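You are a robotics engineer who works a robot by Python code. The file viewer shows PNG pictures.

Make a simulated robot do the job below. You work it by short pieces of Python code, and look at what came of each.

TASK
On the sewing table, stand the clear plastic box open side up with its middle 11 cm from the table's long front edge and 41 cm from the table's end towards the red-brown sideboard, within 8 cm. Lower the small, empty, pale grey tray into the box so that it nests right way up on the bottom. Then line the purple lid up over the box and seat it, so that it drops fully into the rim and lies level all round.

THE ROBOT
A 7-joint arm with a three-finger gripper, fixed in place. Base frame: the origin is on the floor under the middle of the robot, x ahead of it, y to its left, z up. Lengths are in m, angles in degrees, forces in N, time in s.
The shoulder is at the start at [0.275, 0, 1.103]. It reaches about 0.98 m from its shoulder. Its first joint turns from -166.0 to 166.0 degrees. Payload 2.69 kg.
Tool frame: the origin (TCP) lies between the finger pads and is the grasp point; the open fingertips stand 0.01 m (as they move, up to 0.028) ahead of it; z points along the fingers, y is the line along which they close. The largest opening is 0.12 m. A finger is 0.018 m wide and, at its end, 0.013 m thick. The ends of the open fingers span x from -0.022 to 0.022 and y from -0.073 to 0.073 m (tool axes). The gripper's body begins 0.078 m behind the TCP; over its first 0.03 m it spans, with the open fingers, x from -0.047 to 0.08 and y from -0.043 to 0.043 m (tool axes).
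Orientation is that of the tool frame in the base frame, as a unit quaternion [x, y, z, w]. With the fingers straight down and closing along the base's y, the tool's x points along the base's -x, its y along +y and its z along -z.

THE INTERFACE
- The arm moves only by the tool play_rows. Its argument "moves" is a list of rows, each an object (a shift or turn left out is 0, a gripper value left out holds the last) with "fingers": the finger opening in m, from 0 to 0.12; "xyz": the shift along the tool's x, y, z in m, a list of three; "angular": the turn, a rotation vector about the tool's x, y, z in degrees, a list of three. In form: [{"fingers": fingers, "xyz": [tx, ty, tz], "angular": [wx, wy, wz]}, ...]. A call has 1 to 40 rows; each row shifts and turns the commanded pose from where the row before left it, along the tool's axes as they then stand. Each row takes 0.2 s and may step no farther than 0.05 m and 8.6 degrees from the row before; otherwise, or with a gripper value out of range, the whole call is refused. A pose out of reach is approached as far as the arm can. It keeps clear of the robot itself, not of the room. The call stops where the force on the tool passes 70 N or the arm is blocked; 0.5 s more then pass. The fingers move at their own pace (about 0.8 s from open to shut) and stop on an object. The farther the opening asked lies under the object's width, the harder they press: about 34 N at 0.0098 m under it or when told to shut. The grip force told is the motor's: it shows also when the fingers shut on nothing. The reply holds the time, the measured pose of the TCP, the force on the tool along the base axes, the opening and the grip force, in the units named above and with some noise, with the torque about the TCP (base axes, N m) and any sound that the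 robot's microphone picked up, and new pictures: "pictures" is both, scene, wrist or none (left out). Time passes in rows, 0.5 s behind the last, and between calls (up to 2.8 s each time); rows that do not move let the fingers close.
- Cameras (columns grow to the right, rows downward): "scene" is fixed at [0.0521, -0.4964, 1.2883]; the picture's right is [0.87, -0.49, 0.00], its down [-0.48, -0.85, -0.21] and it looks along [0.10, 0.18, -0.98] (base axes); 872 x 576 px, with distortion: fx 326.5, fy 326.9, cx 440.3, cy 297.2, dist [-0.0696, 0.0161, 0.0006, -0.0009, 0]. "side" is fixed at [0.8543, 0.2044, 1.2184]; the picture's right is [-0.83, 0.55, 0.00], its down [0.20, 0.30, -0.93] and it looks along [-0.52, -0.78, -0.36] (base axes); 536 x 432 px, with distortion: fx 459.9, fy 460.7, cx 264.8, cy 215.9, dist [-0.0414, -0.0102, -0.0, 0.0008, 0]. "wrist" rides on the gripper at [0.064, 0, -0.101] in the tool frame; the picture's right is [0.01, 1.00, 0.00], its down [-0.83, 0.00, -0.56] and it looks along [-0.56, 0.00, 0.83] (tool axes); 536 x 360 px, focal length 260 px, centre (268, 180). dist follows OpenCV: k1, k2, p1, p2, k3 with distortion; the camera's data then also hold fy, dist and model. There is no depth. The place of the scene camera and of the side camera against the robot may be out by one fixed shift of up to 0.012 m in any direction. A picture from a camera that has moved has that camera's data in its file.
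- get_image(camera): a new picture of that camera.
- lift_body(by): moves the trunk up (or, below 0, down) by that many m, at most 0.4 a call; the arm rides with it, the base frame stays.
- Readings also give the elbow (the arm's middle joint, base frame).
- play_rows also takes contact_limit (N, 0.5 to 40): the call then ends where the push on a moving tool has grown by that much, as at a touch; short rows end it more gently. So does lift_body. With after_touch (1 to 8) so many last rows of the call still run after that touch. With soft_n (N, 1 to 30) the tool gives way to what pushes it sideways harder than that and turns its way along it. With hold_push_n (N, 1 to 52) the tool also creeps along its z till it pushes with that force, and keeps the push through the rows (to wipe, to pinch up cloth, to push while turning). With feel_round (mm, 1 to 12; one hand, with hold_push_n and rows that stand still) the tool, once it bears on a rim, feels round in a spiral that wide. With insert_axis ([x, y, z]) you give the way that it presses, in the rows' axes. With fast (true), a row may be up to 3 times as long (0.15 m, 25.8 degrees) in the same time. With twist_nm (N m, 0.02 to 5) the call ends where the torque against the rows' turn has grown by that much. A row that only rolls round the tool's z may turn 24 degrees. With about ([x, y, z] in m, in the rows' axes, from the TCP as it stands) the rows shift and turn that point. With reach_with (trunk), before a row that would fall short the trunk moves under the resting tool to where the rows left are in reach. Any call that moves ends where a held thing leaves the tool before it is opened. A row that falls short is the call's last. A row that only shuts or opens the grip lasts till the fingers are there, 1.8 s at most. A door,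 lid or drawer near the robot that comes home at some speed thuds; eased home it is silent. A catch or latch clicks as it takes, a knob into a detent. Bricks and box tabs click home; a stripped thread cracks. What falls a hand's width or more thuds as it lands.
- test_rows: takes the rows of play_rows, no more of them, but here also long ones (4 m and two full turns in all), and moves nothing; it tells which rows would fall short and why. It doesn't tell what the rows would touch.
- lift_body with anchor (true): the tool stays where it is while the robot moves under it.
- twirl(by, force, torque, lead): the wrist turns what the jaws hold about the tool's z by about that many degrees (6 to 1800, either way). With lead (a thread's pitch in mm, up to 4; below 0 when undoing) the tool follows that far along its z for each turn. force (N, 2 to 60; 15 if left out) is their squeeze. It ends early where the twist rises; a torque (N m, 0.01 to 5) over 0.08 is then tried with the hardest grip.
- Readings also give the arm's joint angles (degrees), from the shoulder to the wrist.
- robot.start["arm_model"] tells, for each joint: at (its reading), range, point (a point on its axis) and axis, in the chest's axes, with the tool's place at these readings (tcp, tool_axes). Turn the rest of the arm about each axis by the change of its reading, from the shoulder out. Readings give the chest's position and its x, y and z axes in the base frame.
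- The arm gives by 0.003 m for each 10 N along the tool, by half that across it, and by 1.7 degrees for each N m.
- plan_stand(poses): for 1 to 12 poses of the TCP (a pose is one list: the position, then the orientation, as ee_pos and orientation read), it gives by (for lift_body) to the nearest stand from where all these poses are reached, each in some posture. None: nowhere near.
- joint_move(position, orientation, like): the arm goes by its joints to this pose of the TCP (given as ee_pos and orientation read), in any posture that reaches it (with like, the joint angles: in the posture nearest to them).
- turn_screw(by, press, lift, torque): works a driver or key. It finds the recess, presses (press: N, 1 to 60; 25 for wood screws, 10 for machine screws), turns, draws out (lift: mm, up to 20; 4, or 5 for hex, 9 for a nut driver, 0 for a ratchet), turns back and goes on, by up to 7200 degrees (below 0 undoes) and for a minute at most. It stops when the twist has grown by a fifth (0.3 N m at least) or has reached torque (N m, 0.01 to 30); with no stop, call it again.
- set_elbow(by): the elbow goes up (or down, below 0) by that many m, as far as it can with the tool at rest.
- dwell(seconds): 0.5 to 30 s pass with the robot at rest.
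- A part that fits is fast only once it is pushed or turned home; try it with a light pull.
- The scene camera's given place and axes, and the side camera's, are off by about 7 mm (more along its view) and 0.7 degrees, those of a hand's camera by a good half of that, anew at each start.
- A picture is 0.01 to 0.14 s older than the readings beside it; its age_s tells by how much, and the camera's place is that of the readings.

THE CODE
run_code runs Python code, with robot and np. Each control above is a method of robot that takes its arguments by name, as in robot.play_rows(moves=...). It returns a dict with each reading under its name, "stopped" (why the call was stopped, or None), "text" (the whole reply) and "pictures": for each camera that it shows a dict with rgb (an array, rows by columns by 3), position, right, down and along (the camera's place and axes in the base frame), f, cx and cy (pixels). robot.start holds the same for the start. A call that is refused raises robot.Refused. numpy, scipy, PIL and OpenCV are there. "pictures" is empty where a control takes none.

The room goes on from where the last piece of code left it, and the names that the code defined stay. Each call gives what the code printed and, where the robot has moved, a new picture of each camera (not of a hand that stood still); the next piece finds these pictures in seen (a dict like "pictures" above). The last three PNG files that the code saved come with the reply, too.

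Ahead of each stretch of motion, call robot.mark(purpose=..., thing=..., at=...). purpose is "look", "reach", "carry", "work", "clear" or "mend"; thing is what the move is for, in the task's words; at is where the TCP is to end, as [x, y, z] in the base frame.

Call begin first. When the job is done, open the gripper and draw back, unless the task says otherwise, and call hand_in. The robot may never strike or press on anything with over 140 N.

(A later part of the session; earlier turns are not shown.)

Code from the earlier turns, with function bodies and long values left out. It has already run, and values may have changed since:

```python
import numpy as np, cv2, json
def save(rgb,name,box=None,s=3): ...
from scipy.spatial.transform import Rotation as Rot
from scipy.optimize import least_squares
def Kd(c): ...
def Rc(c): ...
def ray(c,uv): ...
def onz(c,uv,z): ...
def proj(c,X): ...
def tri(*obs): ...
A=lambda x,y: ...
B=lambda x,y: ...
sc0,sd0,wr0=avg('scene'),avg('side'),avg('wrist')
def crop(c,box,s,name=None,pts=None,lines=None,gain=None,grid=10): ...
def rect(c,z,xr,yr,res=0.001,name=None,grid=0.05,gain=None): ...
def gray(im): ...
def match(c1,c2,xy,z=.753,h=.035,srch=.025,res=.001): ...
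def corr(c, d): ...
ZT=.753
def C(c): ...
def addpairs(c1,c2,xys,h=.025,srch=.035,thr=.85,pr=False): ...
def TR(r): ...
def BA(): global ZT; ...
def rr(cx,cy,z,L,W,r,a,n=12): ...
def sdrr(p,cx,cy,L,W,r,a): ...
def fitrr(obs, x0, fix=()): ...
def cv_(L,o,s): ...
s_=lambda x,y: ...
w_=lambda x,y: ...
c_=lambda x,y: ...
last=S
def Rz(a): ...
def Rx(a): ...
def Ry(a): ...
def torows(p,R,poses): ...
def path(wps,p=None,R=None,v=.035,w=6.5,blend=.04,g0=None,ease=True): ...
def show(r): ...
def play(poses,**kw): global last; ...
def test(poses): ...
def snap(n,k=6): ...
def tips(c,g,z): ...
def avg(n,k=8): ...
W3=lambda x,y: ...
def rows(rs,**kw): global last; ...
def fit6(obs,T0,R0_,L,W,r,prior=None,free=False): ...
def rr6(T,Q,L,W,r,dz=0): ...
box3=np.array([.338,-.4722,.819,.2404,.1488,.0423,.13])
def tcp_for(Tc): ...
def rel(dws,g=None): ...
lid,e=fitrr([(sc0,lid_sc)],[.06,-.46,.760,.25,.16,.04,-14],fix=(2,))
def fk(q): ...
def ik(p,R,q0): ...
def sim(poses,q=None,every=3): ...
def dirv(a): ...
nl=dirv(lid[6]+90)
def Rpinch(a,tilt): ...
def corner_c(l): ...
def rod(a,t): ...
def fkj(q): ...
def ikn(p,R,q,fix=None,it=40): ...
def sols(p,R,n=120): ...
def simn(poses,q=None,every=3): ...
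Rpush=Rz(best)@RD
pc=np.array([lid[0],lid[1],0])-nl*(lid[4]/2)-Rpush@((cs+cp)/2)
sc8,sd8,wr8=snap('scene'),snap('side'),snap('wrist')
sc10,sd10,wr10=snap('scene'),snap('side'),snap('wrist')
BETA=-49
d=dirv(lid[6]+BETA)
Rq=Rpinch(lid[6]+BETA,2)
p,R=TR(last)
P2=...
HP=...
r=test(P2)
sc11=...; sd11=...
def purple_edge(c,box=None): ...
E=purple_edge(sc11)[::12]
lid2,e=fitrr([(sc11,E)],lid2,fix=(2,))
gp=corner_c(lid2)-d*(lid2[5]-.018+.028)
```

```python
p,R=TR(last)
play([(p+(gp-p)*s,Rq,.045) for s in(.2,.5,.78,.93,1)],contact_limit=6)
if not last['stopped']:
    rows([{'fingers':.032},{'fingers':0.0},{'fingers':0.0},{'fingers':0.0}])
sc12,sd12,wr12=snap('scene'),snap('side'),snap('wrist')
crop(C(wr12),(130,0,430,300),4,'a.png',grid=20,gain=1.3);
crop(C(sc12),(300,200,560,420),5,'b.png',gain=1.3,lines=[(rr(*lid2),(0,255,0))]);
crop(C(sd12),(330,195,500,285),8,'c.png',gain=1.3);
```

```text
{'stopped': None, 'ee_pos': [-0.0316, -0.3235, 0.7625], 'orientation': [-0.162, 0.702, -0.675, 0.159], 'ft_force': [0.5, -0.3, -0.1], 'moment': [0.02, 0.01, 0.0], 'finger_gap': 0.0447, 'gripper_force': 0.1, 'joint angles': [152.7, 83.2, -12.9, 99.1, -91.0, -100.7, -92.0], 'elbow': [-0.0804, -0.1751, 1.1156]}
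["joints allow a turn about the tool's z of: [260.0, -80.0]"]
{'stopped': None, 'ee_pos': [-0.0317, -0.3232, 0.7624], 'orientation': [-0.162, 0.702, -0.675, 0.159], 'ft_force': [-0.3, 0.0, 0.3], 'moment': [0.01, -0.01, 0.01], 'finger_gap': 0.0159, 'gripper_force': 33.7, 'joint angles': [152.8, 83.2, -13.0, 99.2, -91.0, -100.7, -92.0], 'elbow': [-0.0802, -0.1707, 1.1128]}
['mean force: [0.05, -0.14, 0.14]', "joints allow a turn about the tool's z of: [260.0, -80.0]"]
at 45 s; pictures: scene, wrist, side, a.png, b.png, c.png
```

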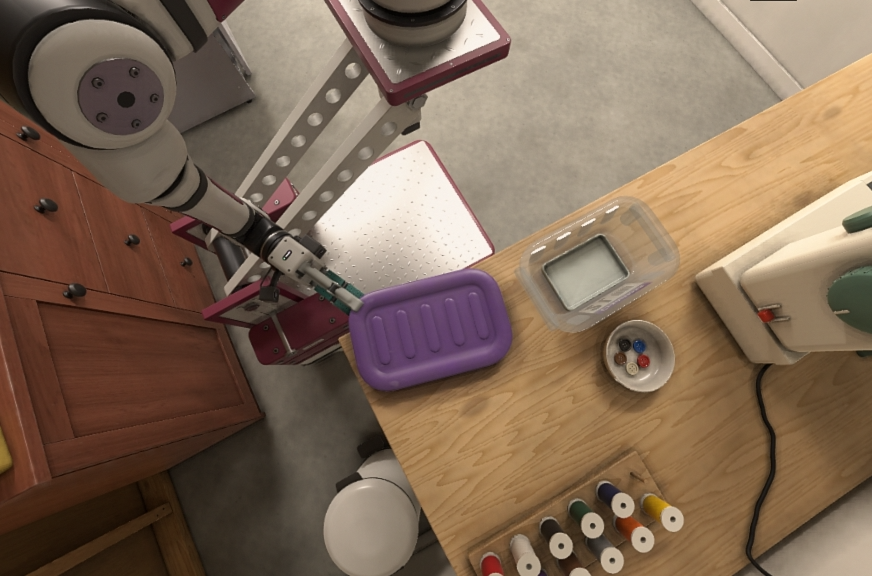

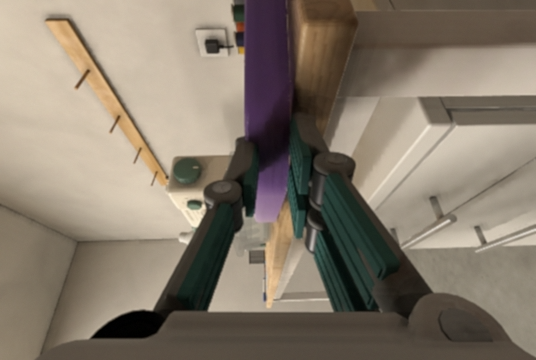

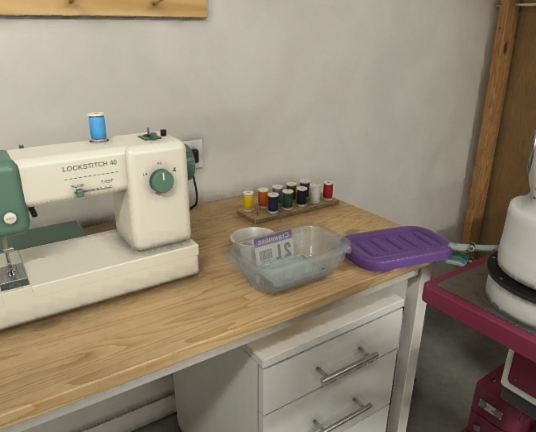

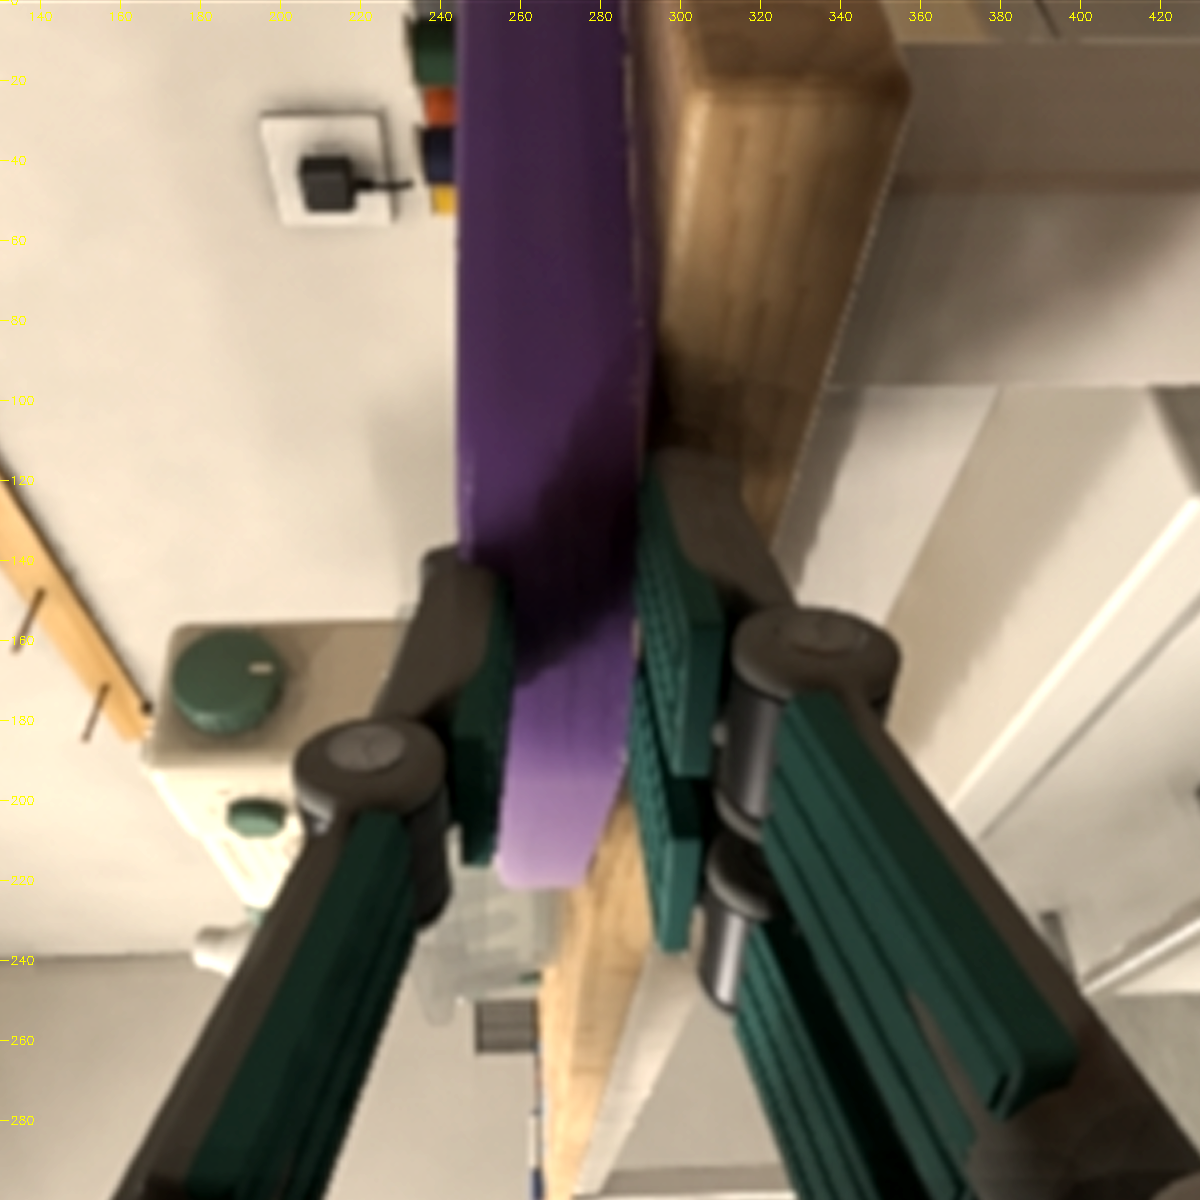

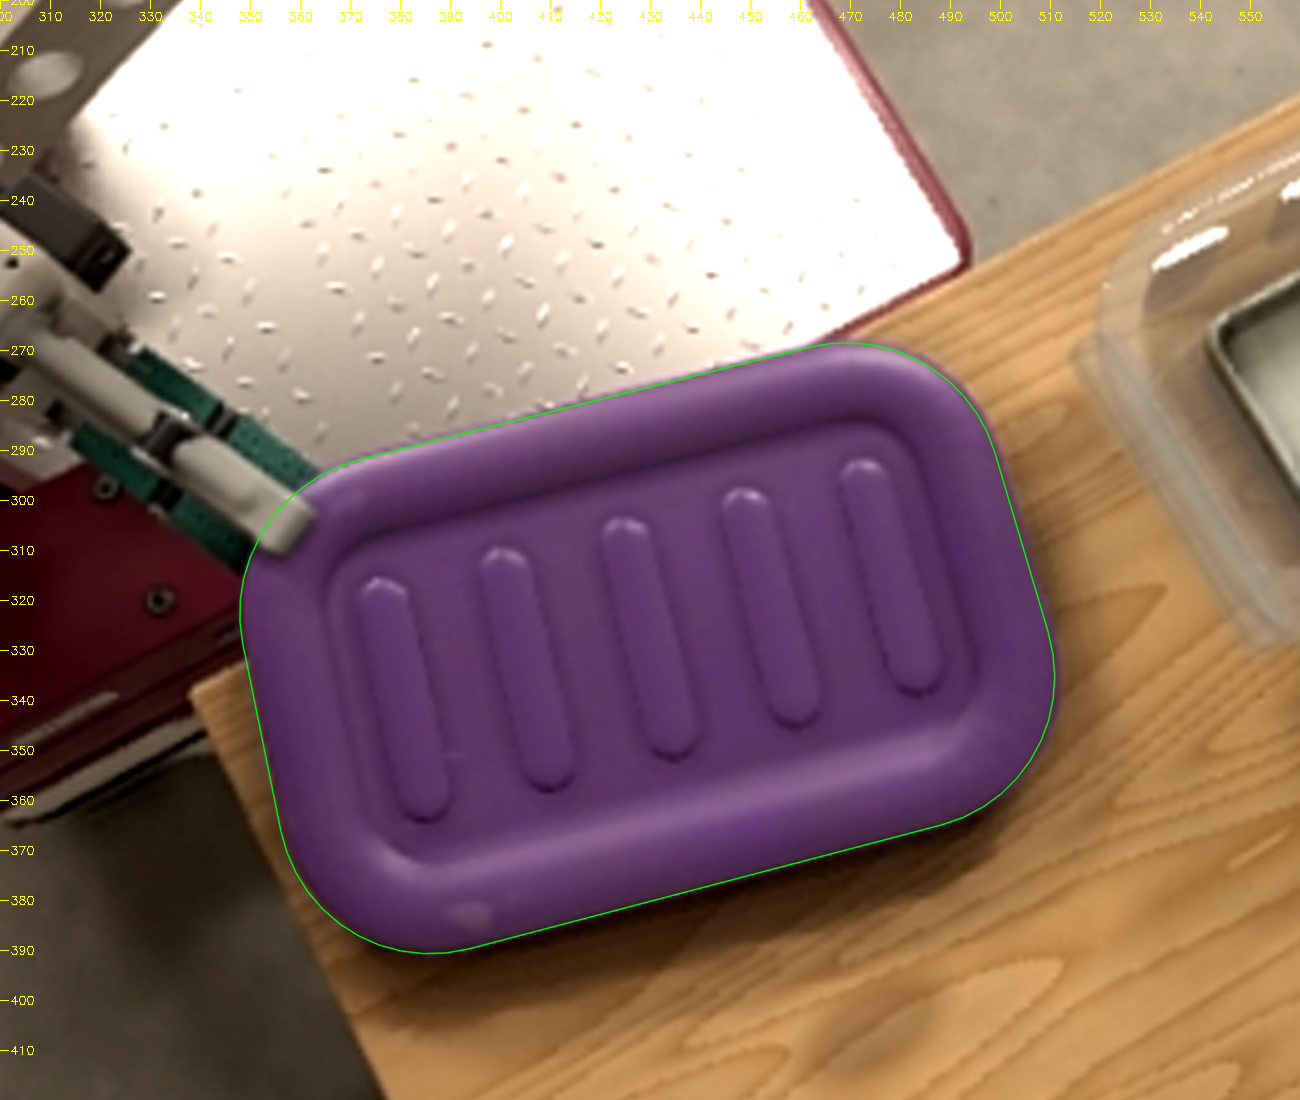

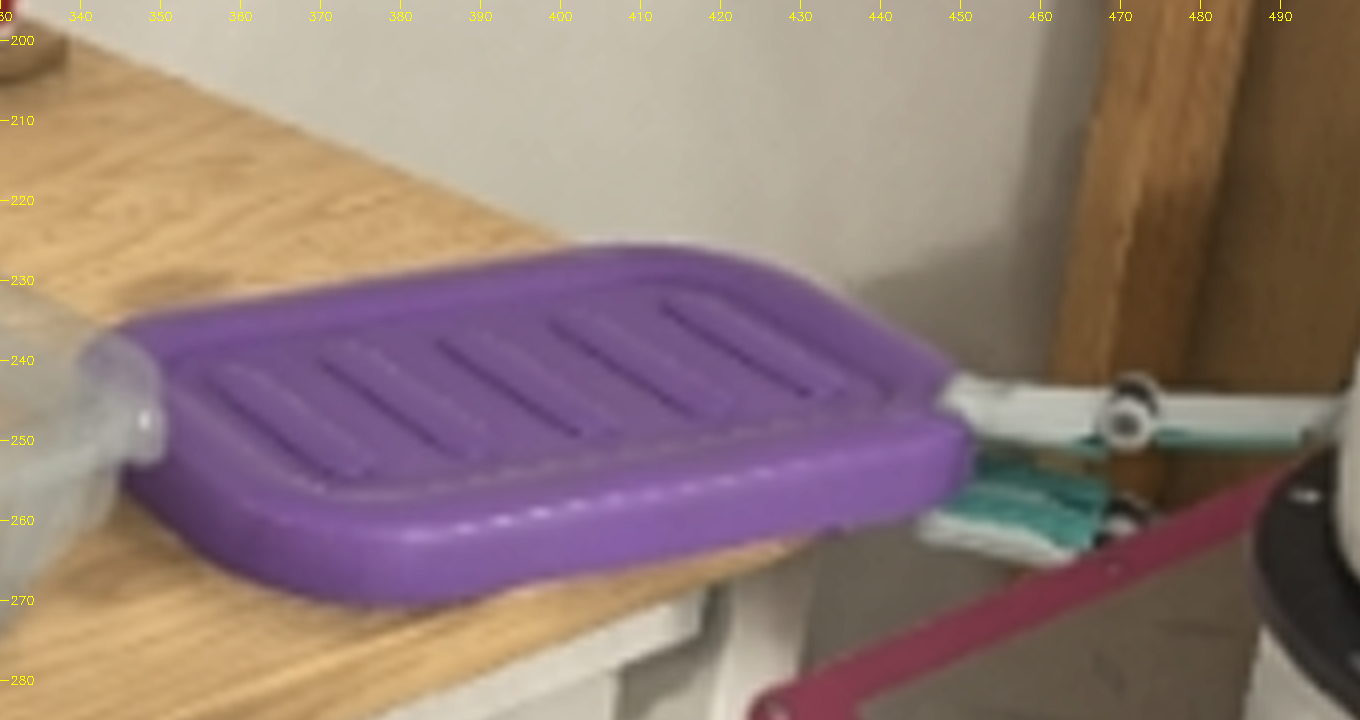

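```python
p,R=TR(last)
LL,LW,LR=.2525,.163,.049
# lid frame: middle of the skirt's lower edge
T0=np.array([.0625,-.4295,ZT+.002]); Q0=Rz(-14.5)
lT=R.T@(T0-p); lQ=R.T@Q0
al=Rot.align_vectors([[0,-1,0]],[lQ[:,2]])[0].as_matrix(); piv=np.array([0,.008,.018])
lT=piv+al@(lT-piv); lQ=al@lQ; print(lT,lQ)
d3=dirv(-35)
def lidpose(tilt,dxy,h):
    """lid tilted about its far corner; h = height of the far corner's skirt edge over the rim"""
    Q=Rot.from_rotvec(np.radians(tilt)*np.cross([0,0,1],d3)).as_matrix()@Rz(box3[6])
    fc=np.array([LL/2-LR,-(LW/2-LR),0])+LR*d3
    F=np.array([box3[0]+dxy[0],box3[1]+dxy[1],.819+h])+Rz(box3[6])@fc
    return F-Q@fc,Q
def toolfor(T,Q):
    Rn=Q@lQ.T; return T-Rn@lT,Rn
pa,Ra=toolfor(*lidpose(10,(.003,-.002),.015)); print(pa)
P3=path([(p+[0,0,.05],R,None),(p+[.015,0,.115],R,None),(pa+[-.02,0,.015],Ra,None),(pa,Ra,None)],v=.025,blend=.025)
for q_,Q_,_ in P3:
    X=rr6(q_+Q_@lT,Q_@lQ,LL,LW,LR); ov=sdrr(X,box3[0],box3[1],.25,.155,.03,0)<.005
    print(X[ov,2].min().round(3) if ov.any() else None,end=' ')
r=test(P3)
if 'every row' in r['text']:
    robot.mark(purpose='carry',thing='purple lid',at=pa.tolist())
    play(P3[:5])
    sc13,sd13,wr13=snap('scene',3),snap('side',3),snap('wrist',3)
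    p,R=TR(last); L=[(rr6(p+R@lT,R@lQ,LL,LW,LR),(0,255,0))]
    crop(C(sd13),(300,160,500,285),6,'c.png',gain=1.3,lines=L);
```

```text
[-0.0374  0.0102  0.1373] [[-0.7576 -0.6527  0.    ]
 [-0.      0.     -1.    ]
 [ 0.6527 -0.7576  0.    ]]
[ 0.2277 -0.3983  0.8915]
None None None None None 0.858 0.856 0.855 0.855 0.854 0.853 0.852 0.851 0.85 0.846 0.84 0.834 every row is in reach
{'stopped': None, 'ee_pos': [-0.0188, -0.3264, 0.8633], 'orientation': [-0.162, 0.703, -0.674, 0.159], 'ft_force': [-0.1, 0.1, -1.0], 'moment': [0.11, 0.08, 0.03], 'finger_gap': 0.0159, 'gripper_force': 34.2, 'joint angles': [150.9, 68.4, -14.4, 113.3, -92.9, -100.9, -91.4], 'elbow': [-0.0602, -0.1746, 1.2135]}
["joints allow a turn about the tool's z of: [260.0, -80.0]"]
at 46 s; pictures: scene, wrist, side, c.png
```

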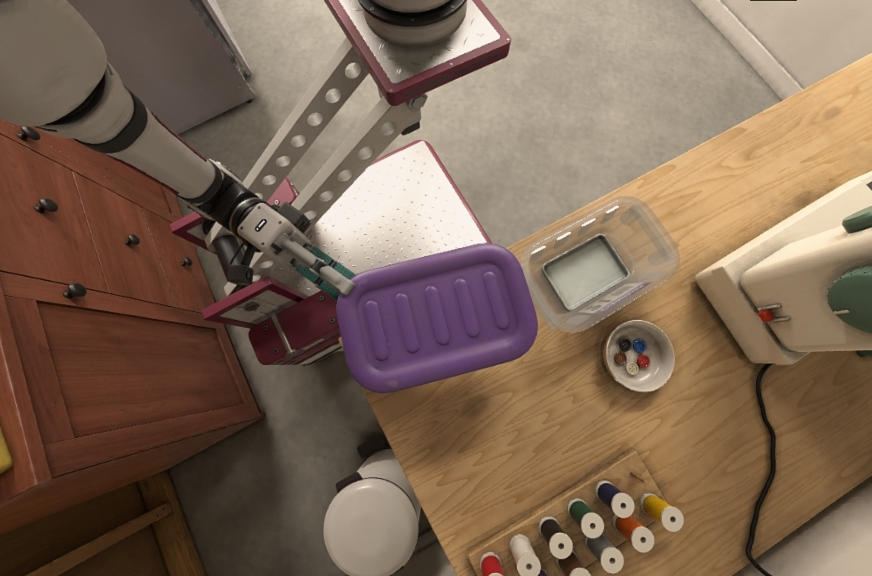

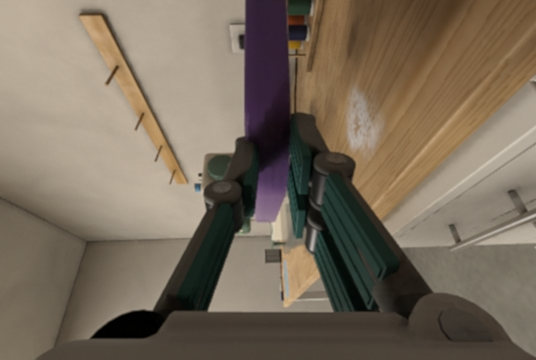

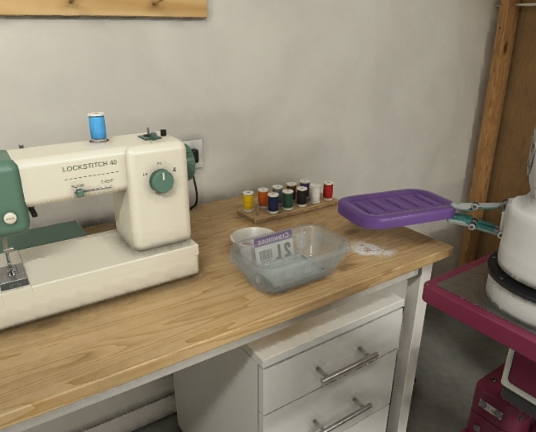

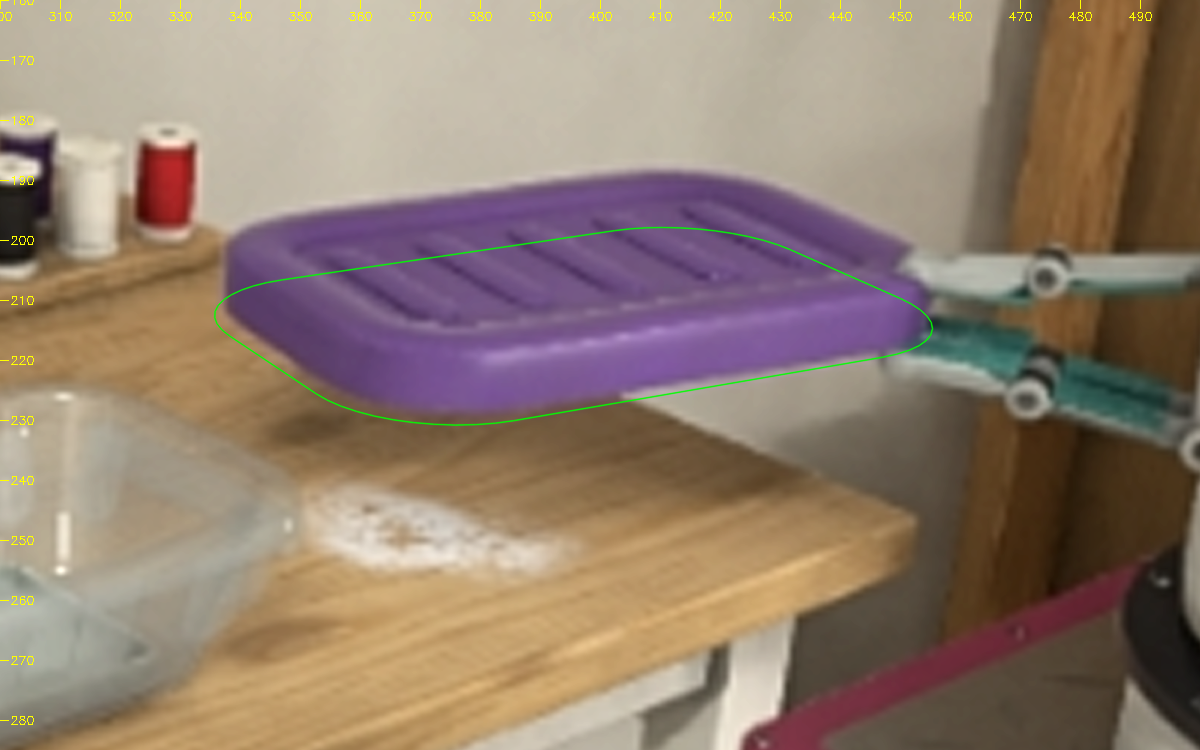

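```python
p,R=TR(last)
play(path([(pa+[-.03,0,.012],Ra,None),(pa,Ra,None)],v=.025,blend=.025))
sc14,sd14,wr14=snap('scene',8),snap('side',8),snap('wrist',6)
p,R=TR(last); L=[(rr6(p+R@lT,R@lQ,LL,LW,LR),(0,255,0)),(rr(*box3),(255,255,0))]
crop(C(sd14),(210,170,400,305),7,'c.png',gain=1.3,lines=L);
crop(C(sc14),(480,170,710,350),6,'b.png',gain=1.3,lines=L);
crop(C(wr14),(180,0,460,280),4,'a.png',grid=20,gain=1.5,lines=L);
```

```text
{'stopped': None, 'ee_pos': [0.229, -0.3975, 0.8917], 'orientation': [-0.283, 0.709, -0.61, 0.21], 'ft_force': [0.7, -0.4, -1.0], 'moment': [0.06, 0.1, 0.02], 'finger_gap': 0.0159, 'gripper_force': 33.7, 'joint angles': [127.8, 58.4, -4.1, 137.7, -79.5, -86.7, -108.0], 'elbow': [0.0527, -0.2791, 1.277]}
["joints allow a turn about the tool's z of: [280.0, -70.0]"]
at 49 s; pictures: scene, wrist, side, c.png, b.png, a.png
```

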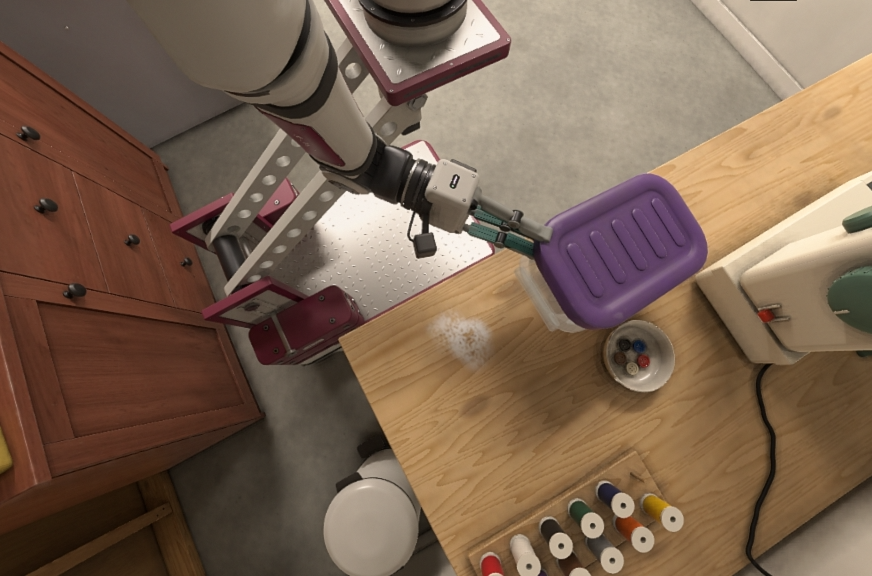

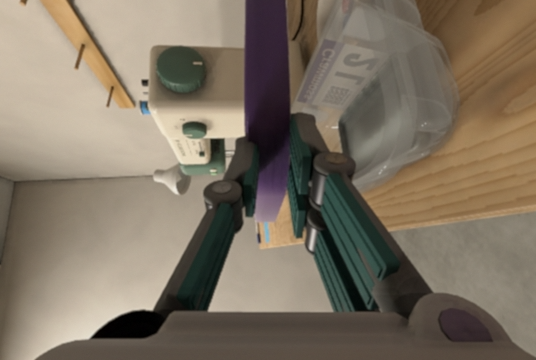

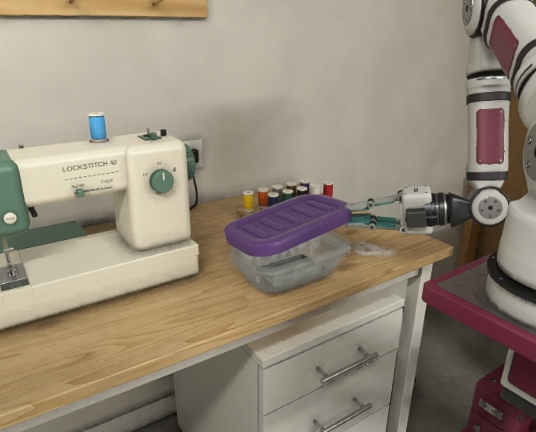

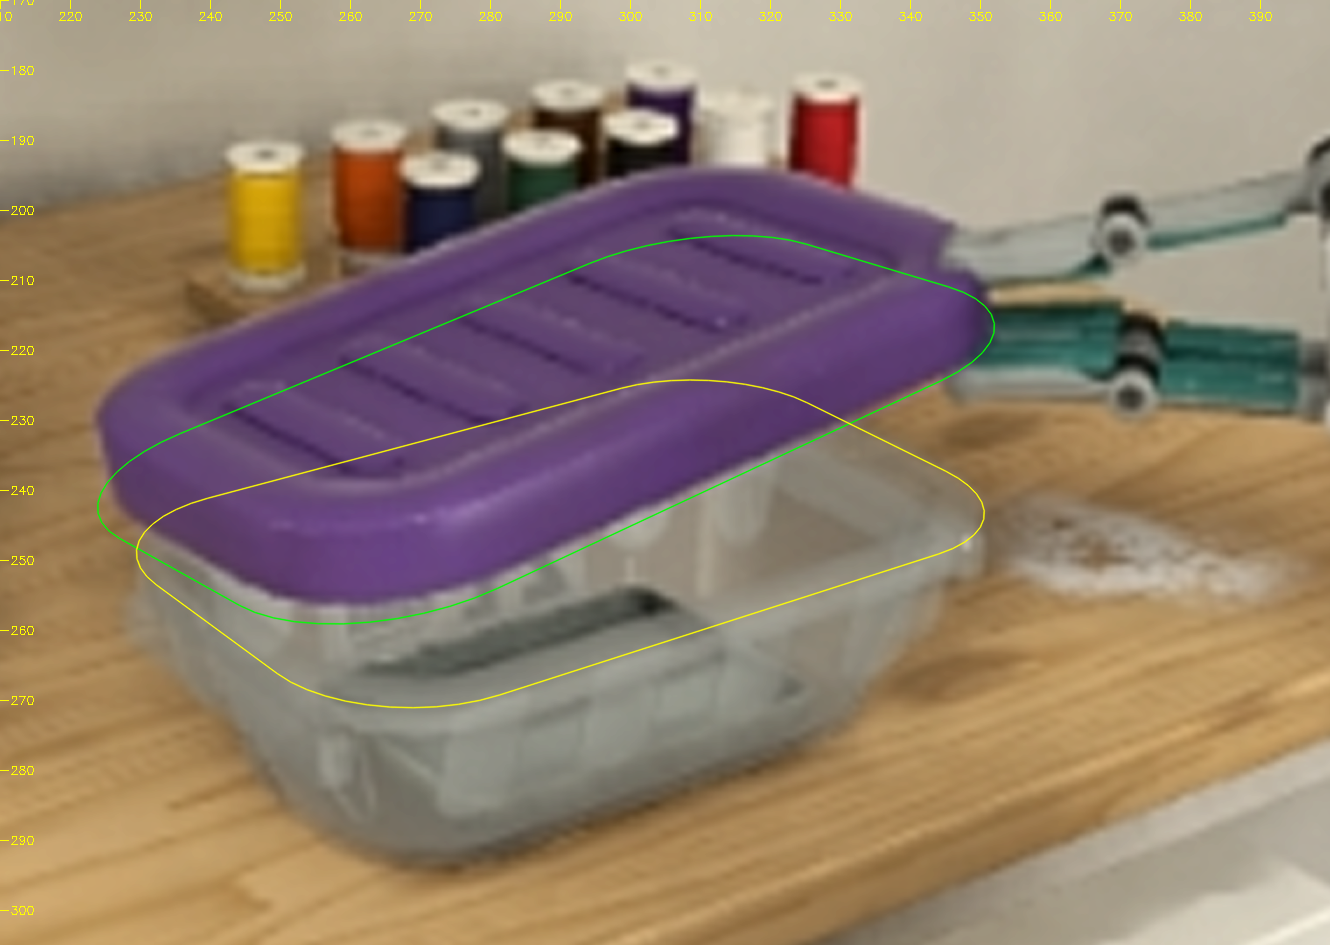

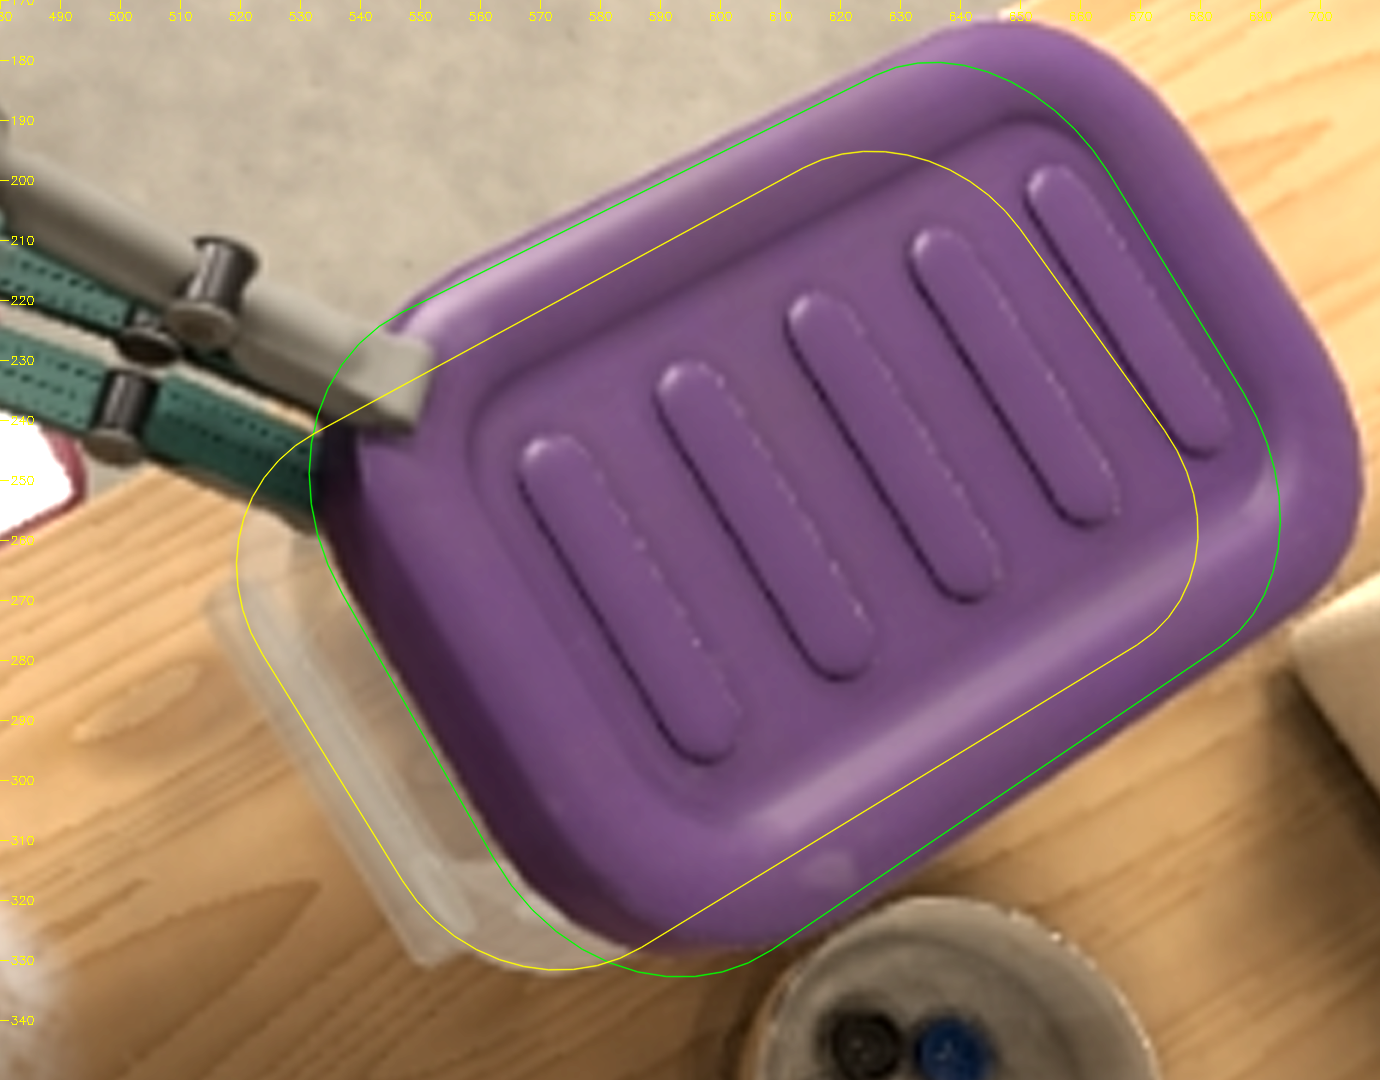

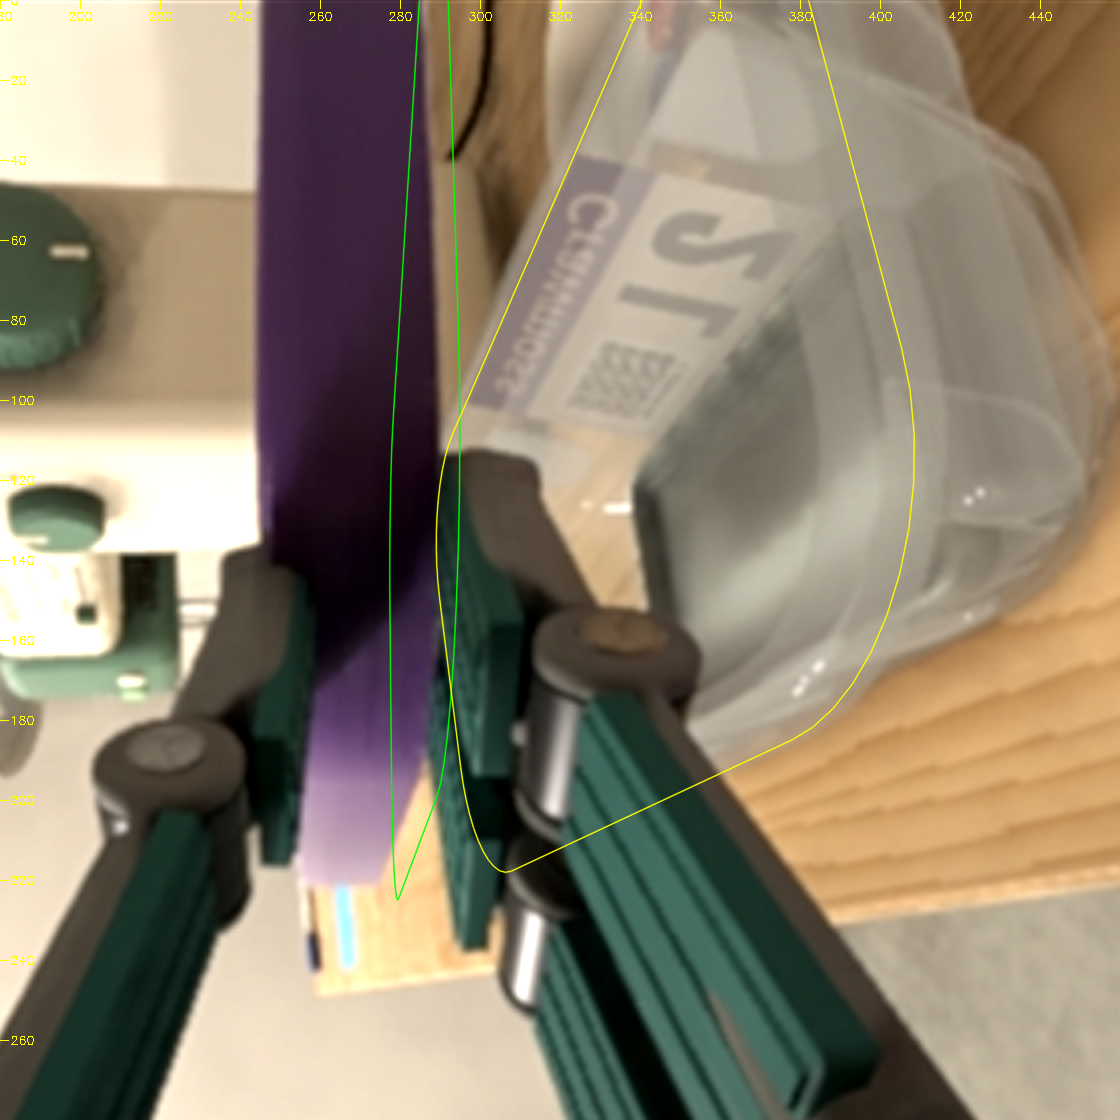

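```python
from scipy.spatial import ConvexHull
from scipy.ndimage import map_coordinates, gaussian_filter1d
def lidmesh(T,Q,sh):
    L,W,r,h,b=sh; rings=[(0,0),(h-b,0),(h-b*.5,b*.134),(h-b*.134,b*.5),(h,b)]
    return np.vstack([rr(0,0,w,L-2*u,W-2*u,r-u,0,n=10)[:-1] for w,u in rings])@Q.T+T
def hull2(c,X):
    uv=proj(c,X); return uv[ConvexHull(uv).vertices]
def hull2d(c,X):
    # hull in undistorted coordinates (pixels), as lines
    Y=(X-np.array(c['position']))@Rc(c).T; n=Y[:,:2]/Y[:,2:]*c['f']; return ConvexHull(n)
def und(c,uv):
    K,dd=Kd(c); return cv2.undistortPointsIter(np.array(uv,float)[:,None],K,dd,None,None,(3,100,1e-10))[:,0]*c['f']
def hdist(c,X,un):
    E=hull2d(c,X).equations; return (un@E[:,:2].T+E[:,2]).max(1)
def edges(c,X,rng_=4,step=3,ok=None,minc=18):
    H=hull2d(c,X); V=H.points[H.vertices]; V=np.vstack([V,V[:1]]); s=np.r_[0,np.cumsum(np.linalg.norm(np.diff(V,axis=0),axis=1))]
    t=np.arange(0,s[-1],step); Pn=np.c_[np.interp(t,s,V[:,0]),np.interp(t,s,V[:,1])]/c['f']
    K,dd=Kd(c); uv=cv2.projectPoints(np.c_[Pn,np.ones(len(Pn))],np.zeros(3),np.zeros(3),K,dd)[0][:,0]
    tg=np.roll(uv,-1,0)-np.roll(uv,1,0); tg/=np.linalg.norm(tg,axis=1)[:,None]; nr=np.c_[tg[:,1],-tg[:,0]]
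    if ((uv-uv.mean(0))*nr).sum()<0: nr=-nr
    o=np.arange(-rng_-2,rng_+2.01,.2); out=[]; im=c['rgb'].astype(float)
    for u,n_,t_ in zip(uv,nr,tg):
        if not(8<u[0]<im.shape[1]-8 and 8<u[1]<im.shape[0]-8) or (ok and not ok(u)): continue
        pr=np.mean([np.stack([map_coordinates(im[...,k],[u[1]+o*n_[1]+j*t_[1],u[0]+o*n_[0]+j*t_[0]],order=1) for k in range(3)],1) for j in(-1,0,1)],0)
        g=np.linalg.norm(gaussian_filter1d(pr,3,axis=0,order=1),axis=1)*5; g[:10]=0; g[-10:]=0; i=g.argmax()
        if g[i]>minc and 10<i<len(o)-11: out.append(u+n_*o[i])
    return np.array(out)
def Qe(a): return Rot.from_euler('ZYX',a,degrees=True).as_matrix()
p,R=TR(last)
sh=np.array([.2525,.163,.049,.023,.007])
Pz={'0':np.array([.056,-.46,ZT,-14.5,0,0]),'11':np.array([.0625,-.4295,ZT,-14.5,0,0]),'14':np.r_[p+R@lT+[0,0,.003],Rot.from_matrix(R@lQ).as_euler('ZYX',degrees=True)]}
views={'0':[(sc0,None),(sd0,None)],'11':[(sc11,None),(sd11,lambda u:u[0]>353)],'14':[(sc14,lambda u:not(u[0]<552 and u[1]<262)),(sd14,lambda u:u[0]<343)]}
for it in range(3):
    ED={k:[(C(c),edges(C(c),lidmesh(Pz[k][:3],Qe(Pz[k][3:]),sh),ok=ok,rng_=4 if it==0 else 2)) for c,ok in v] for k,v in views.items()}
    UN={k:[(c,und(c,e)) for c,e in v] for k,v in ED.items()}
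    def unp(x): return x[:5],{'0':np.r_[x[5:7],ZT,x[7],0,0],'11':np.r_[x[8:10],ZT,x[10],0,0],'14':x[11:17]}
    def f(x):
        s_,Z=unp(x); return np.concatenate([hdist(c,lidmesh(Z[k][:3],Qe(Z[k][3:]),s_),u) for k in UN for c,u in UN[k]])
    x0=np.r_[sh,Pz['0'][[0,1,3]],Pz['11'][[0,1,3]],Pz['14']]
    s=least_squares(f,x0,loss='soft_l1',f_scale=.4,x_scale=np.r_[[.001]*7,.5,.001,.001,.5,.001,.001,.001,.5,.5,.5]); sh,Pz=unp(s.x)
    print(sh,Pz['14'],np.sqrt(np.mean(s.fun**2)))
print(Pz)
print('predicted',p+R@lT,Rot.from_matrix(R@lQ).as_euler('ZYX',degrees=True))
```

```text
[0.249  0.1586 0.0502 0.0223 0.0017] [ 0.343  -0.4734  0.8612  0.4705  7.7603  4.1203] 0.9596967536205084
[0.249  0.1585 0.0503 0.0226 0.0023] [ 0.343  -0.4733  0.8612  0.3785  7.77    4.1523] 0.4022353966359786
[0.2489 0.1586 0.0504 0.0226 0.0024] [ 0.343  -0.4733  0.8611  0.3318  7.748   4.1596] 0.37011649161186916
{'0': array([  0.0555,  -0.4605,   0.7495, -14.8183,   0.    ,   0.    ]), '11': array([  0.0626,  -0.4299,   0.7495, -14.4028,   0.    ,   0.    ]), '14': array([ 0.343 , -0.4733,  0.8611,  0.3318,  7.748 ,  4.1596])}
predicted [ 0.344  -0.4744  0.857 ] [0.6466 8.328  5.5275]
at 49 s; pictures: none, as the robot has not moved
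```

```python
crop(C(wr8),(0,0,420,250),3.5,'a.png',grid=20,gain=2,lines=[(rr(*box3),(0,255,0))]);
crop(C(sc11),(505,180,700,345),7,'b.png',gain=2);
crop(C(sd13),(220,205,365,305),10,'c.png',gain=2);
```

```text
at 49 s; pictures: a.png, b.png, c.png
```

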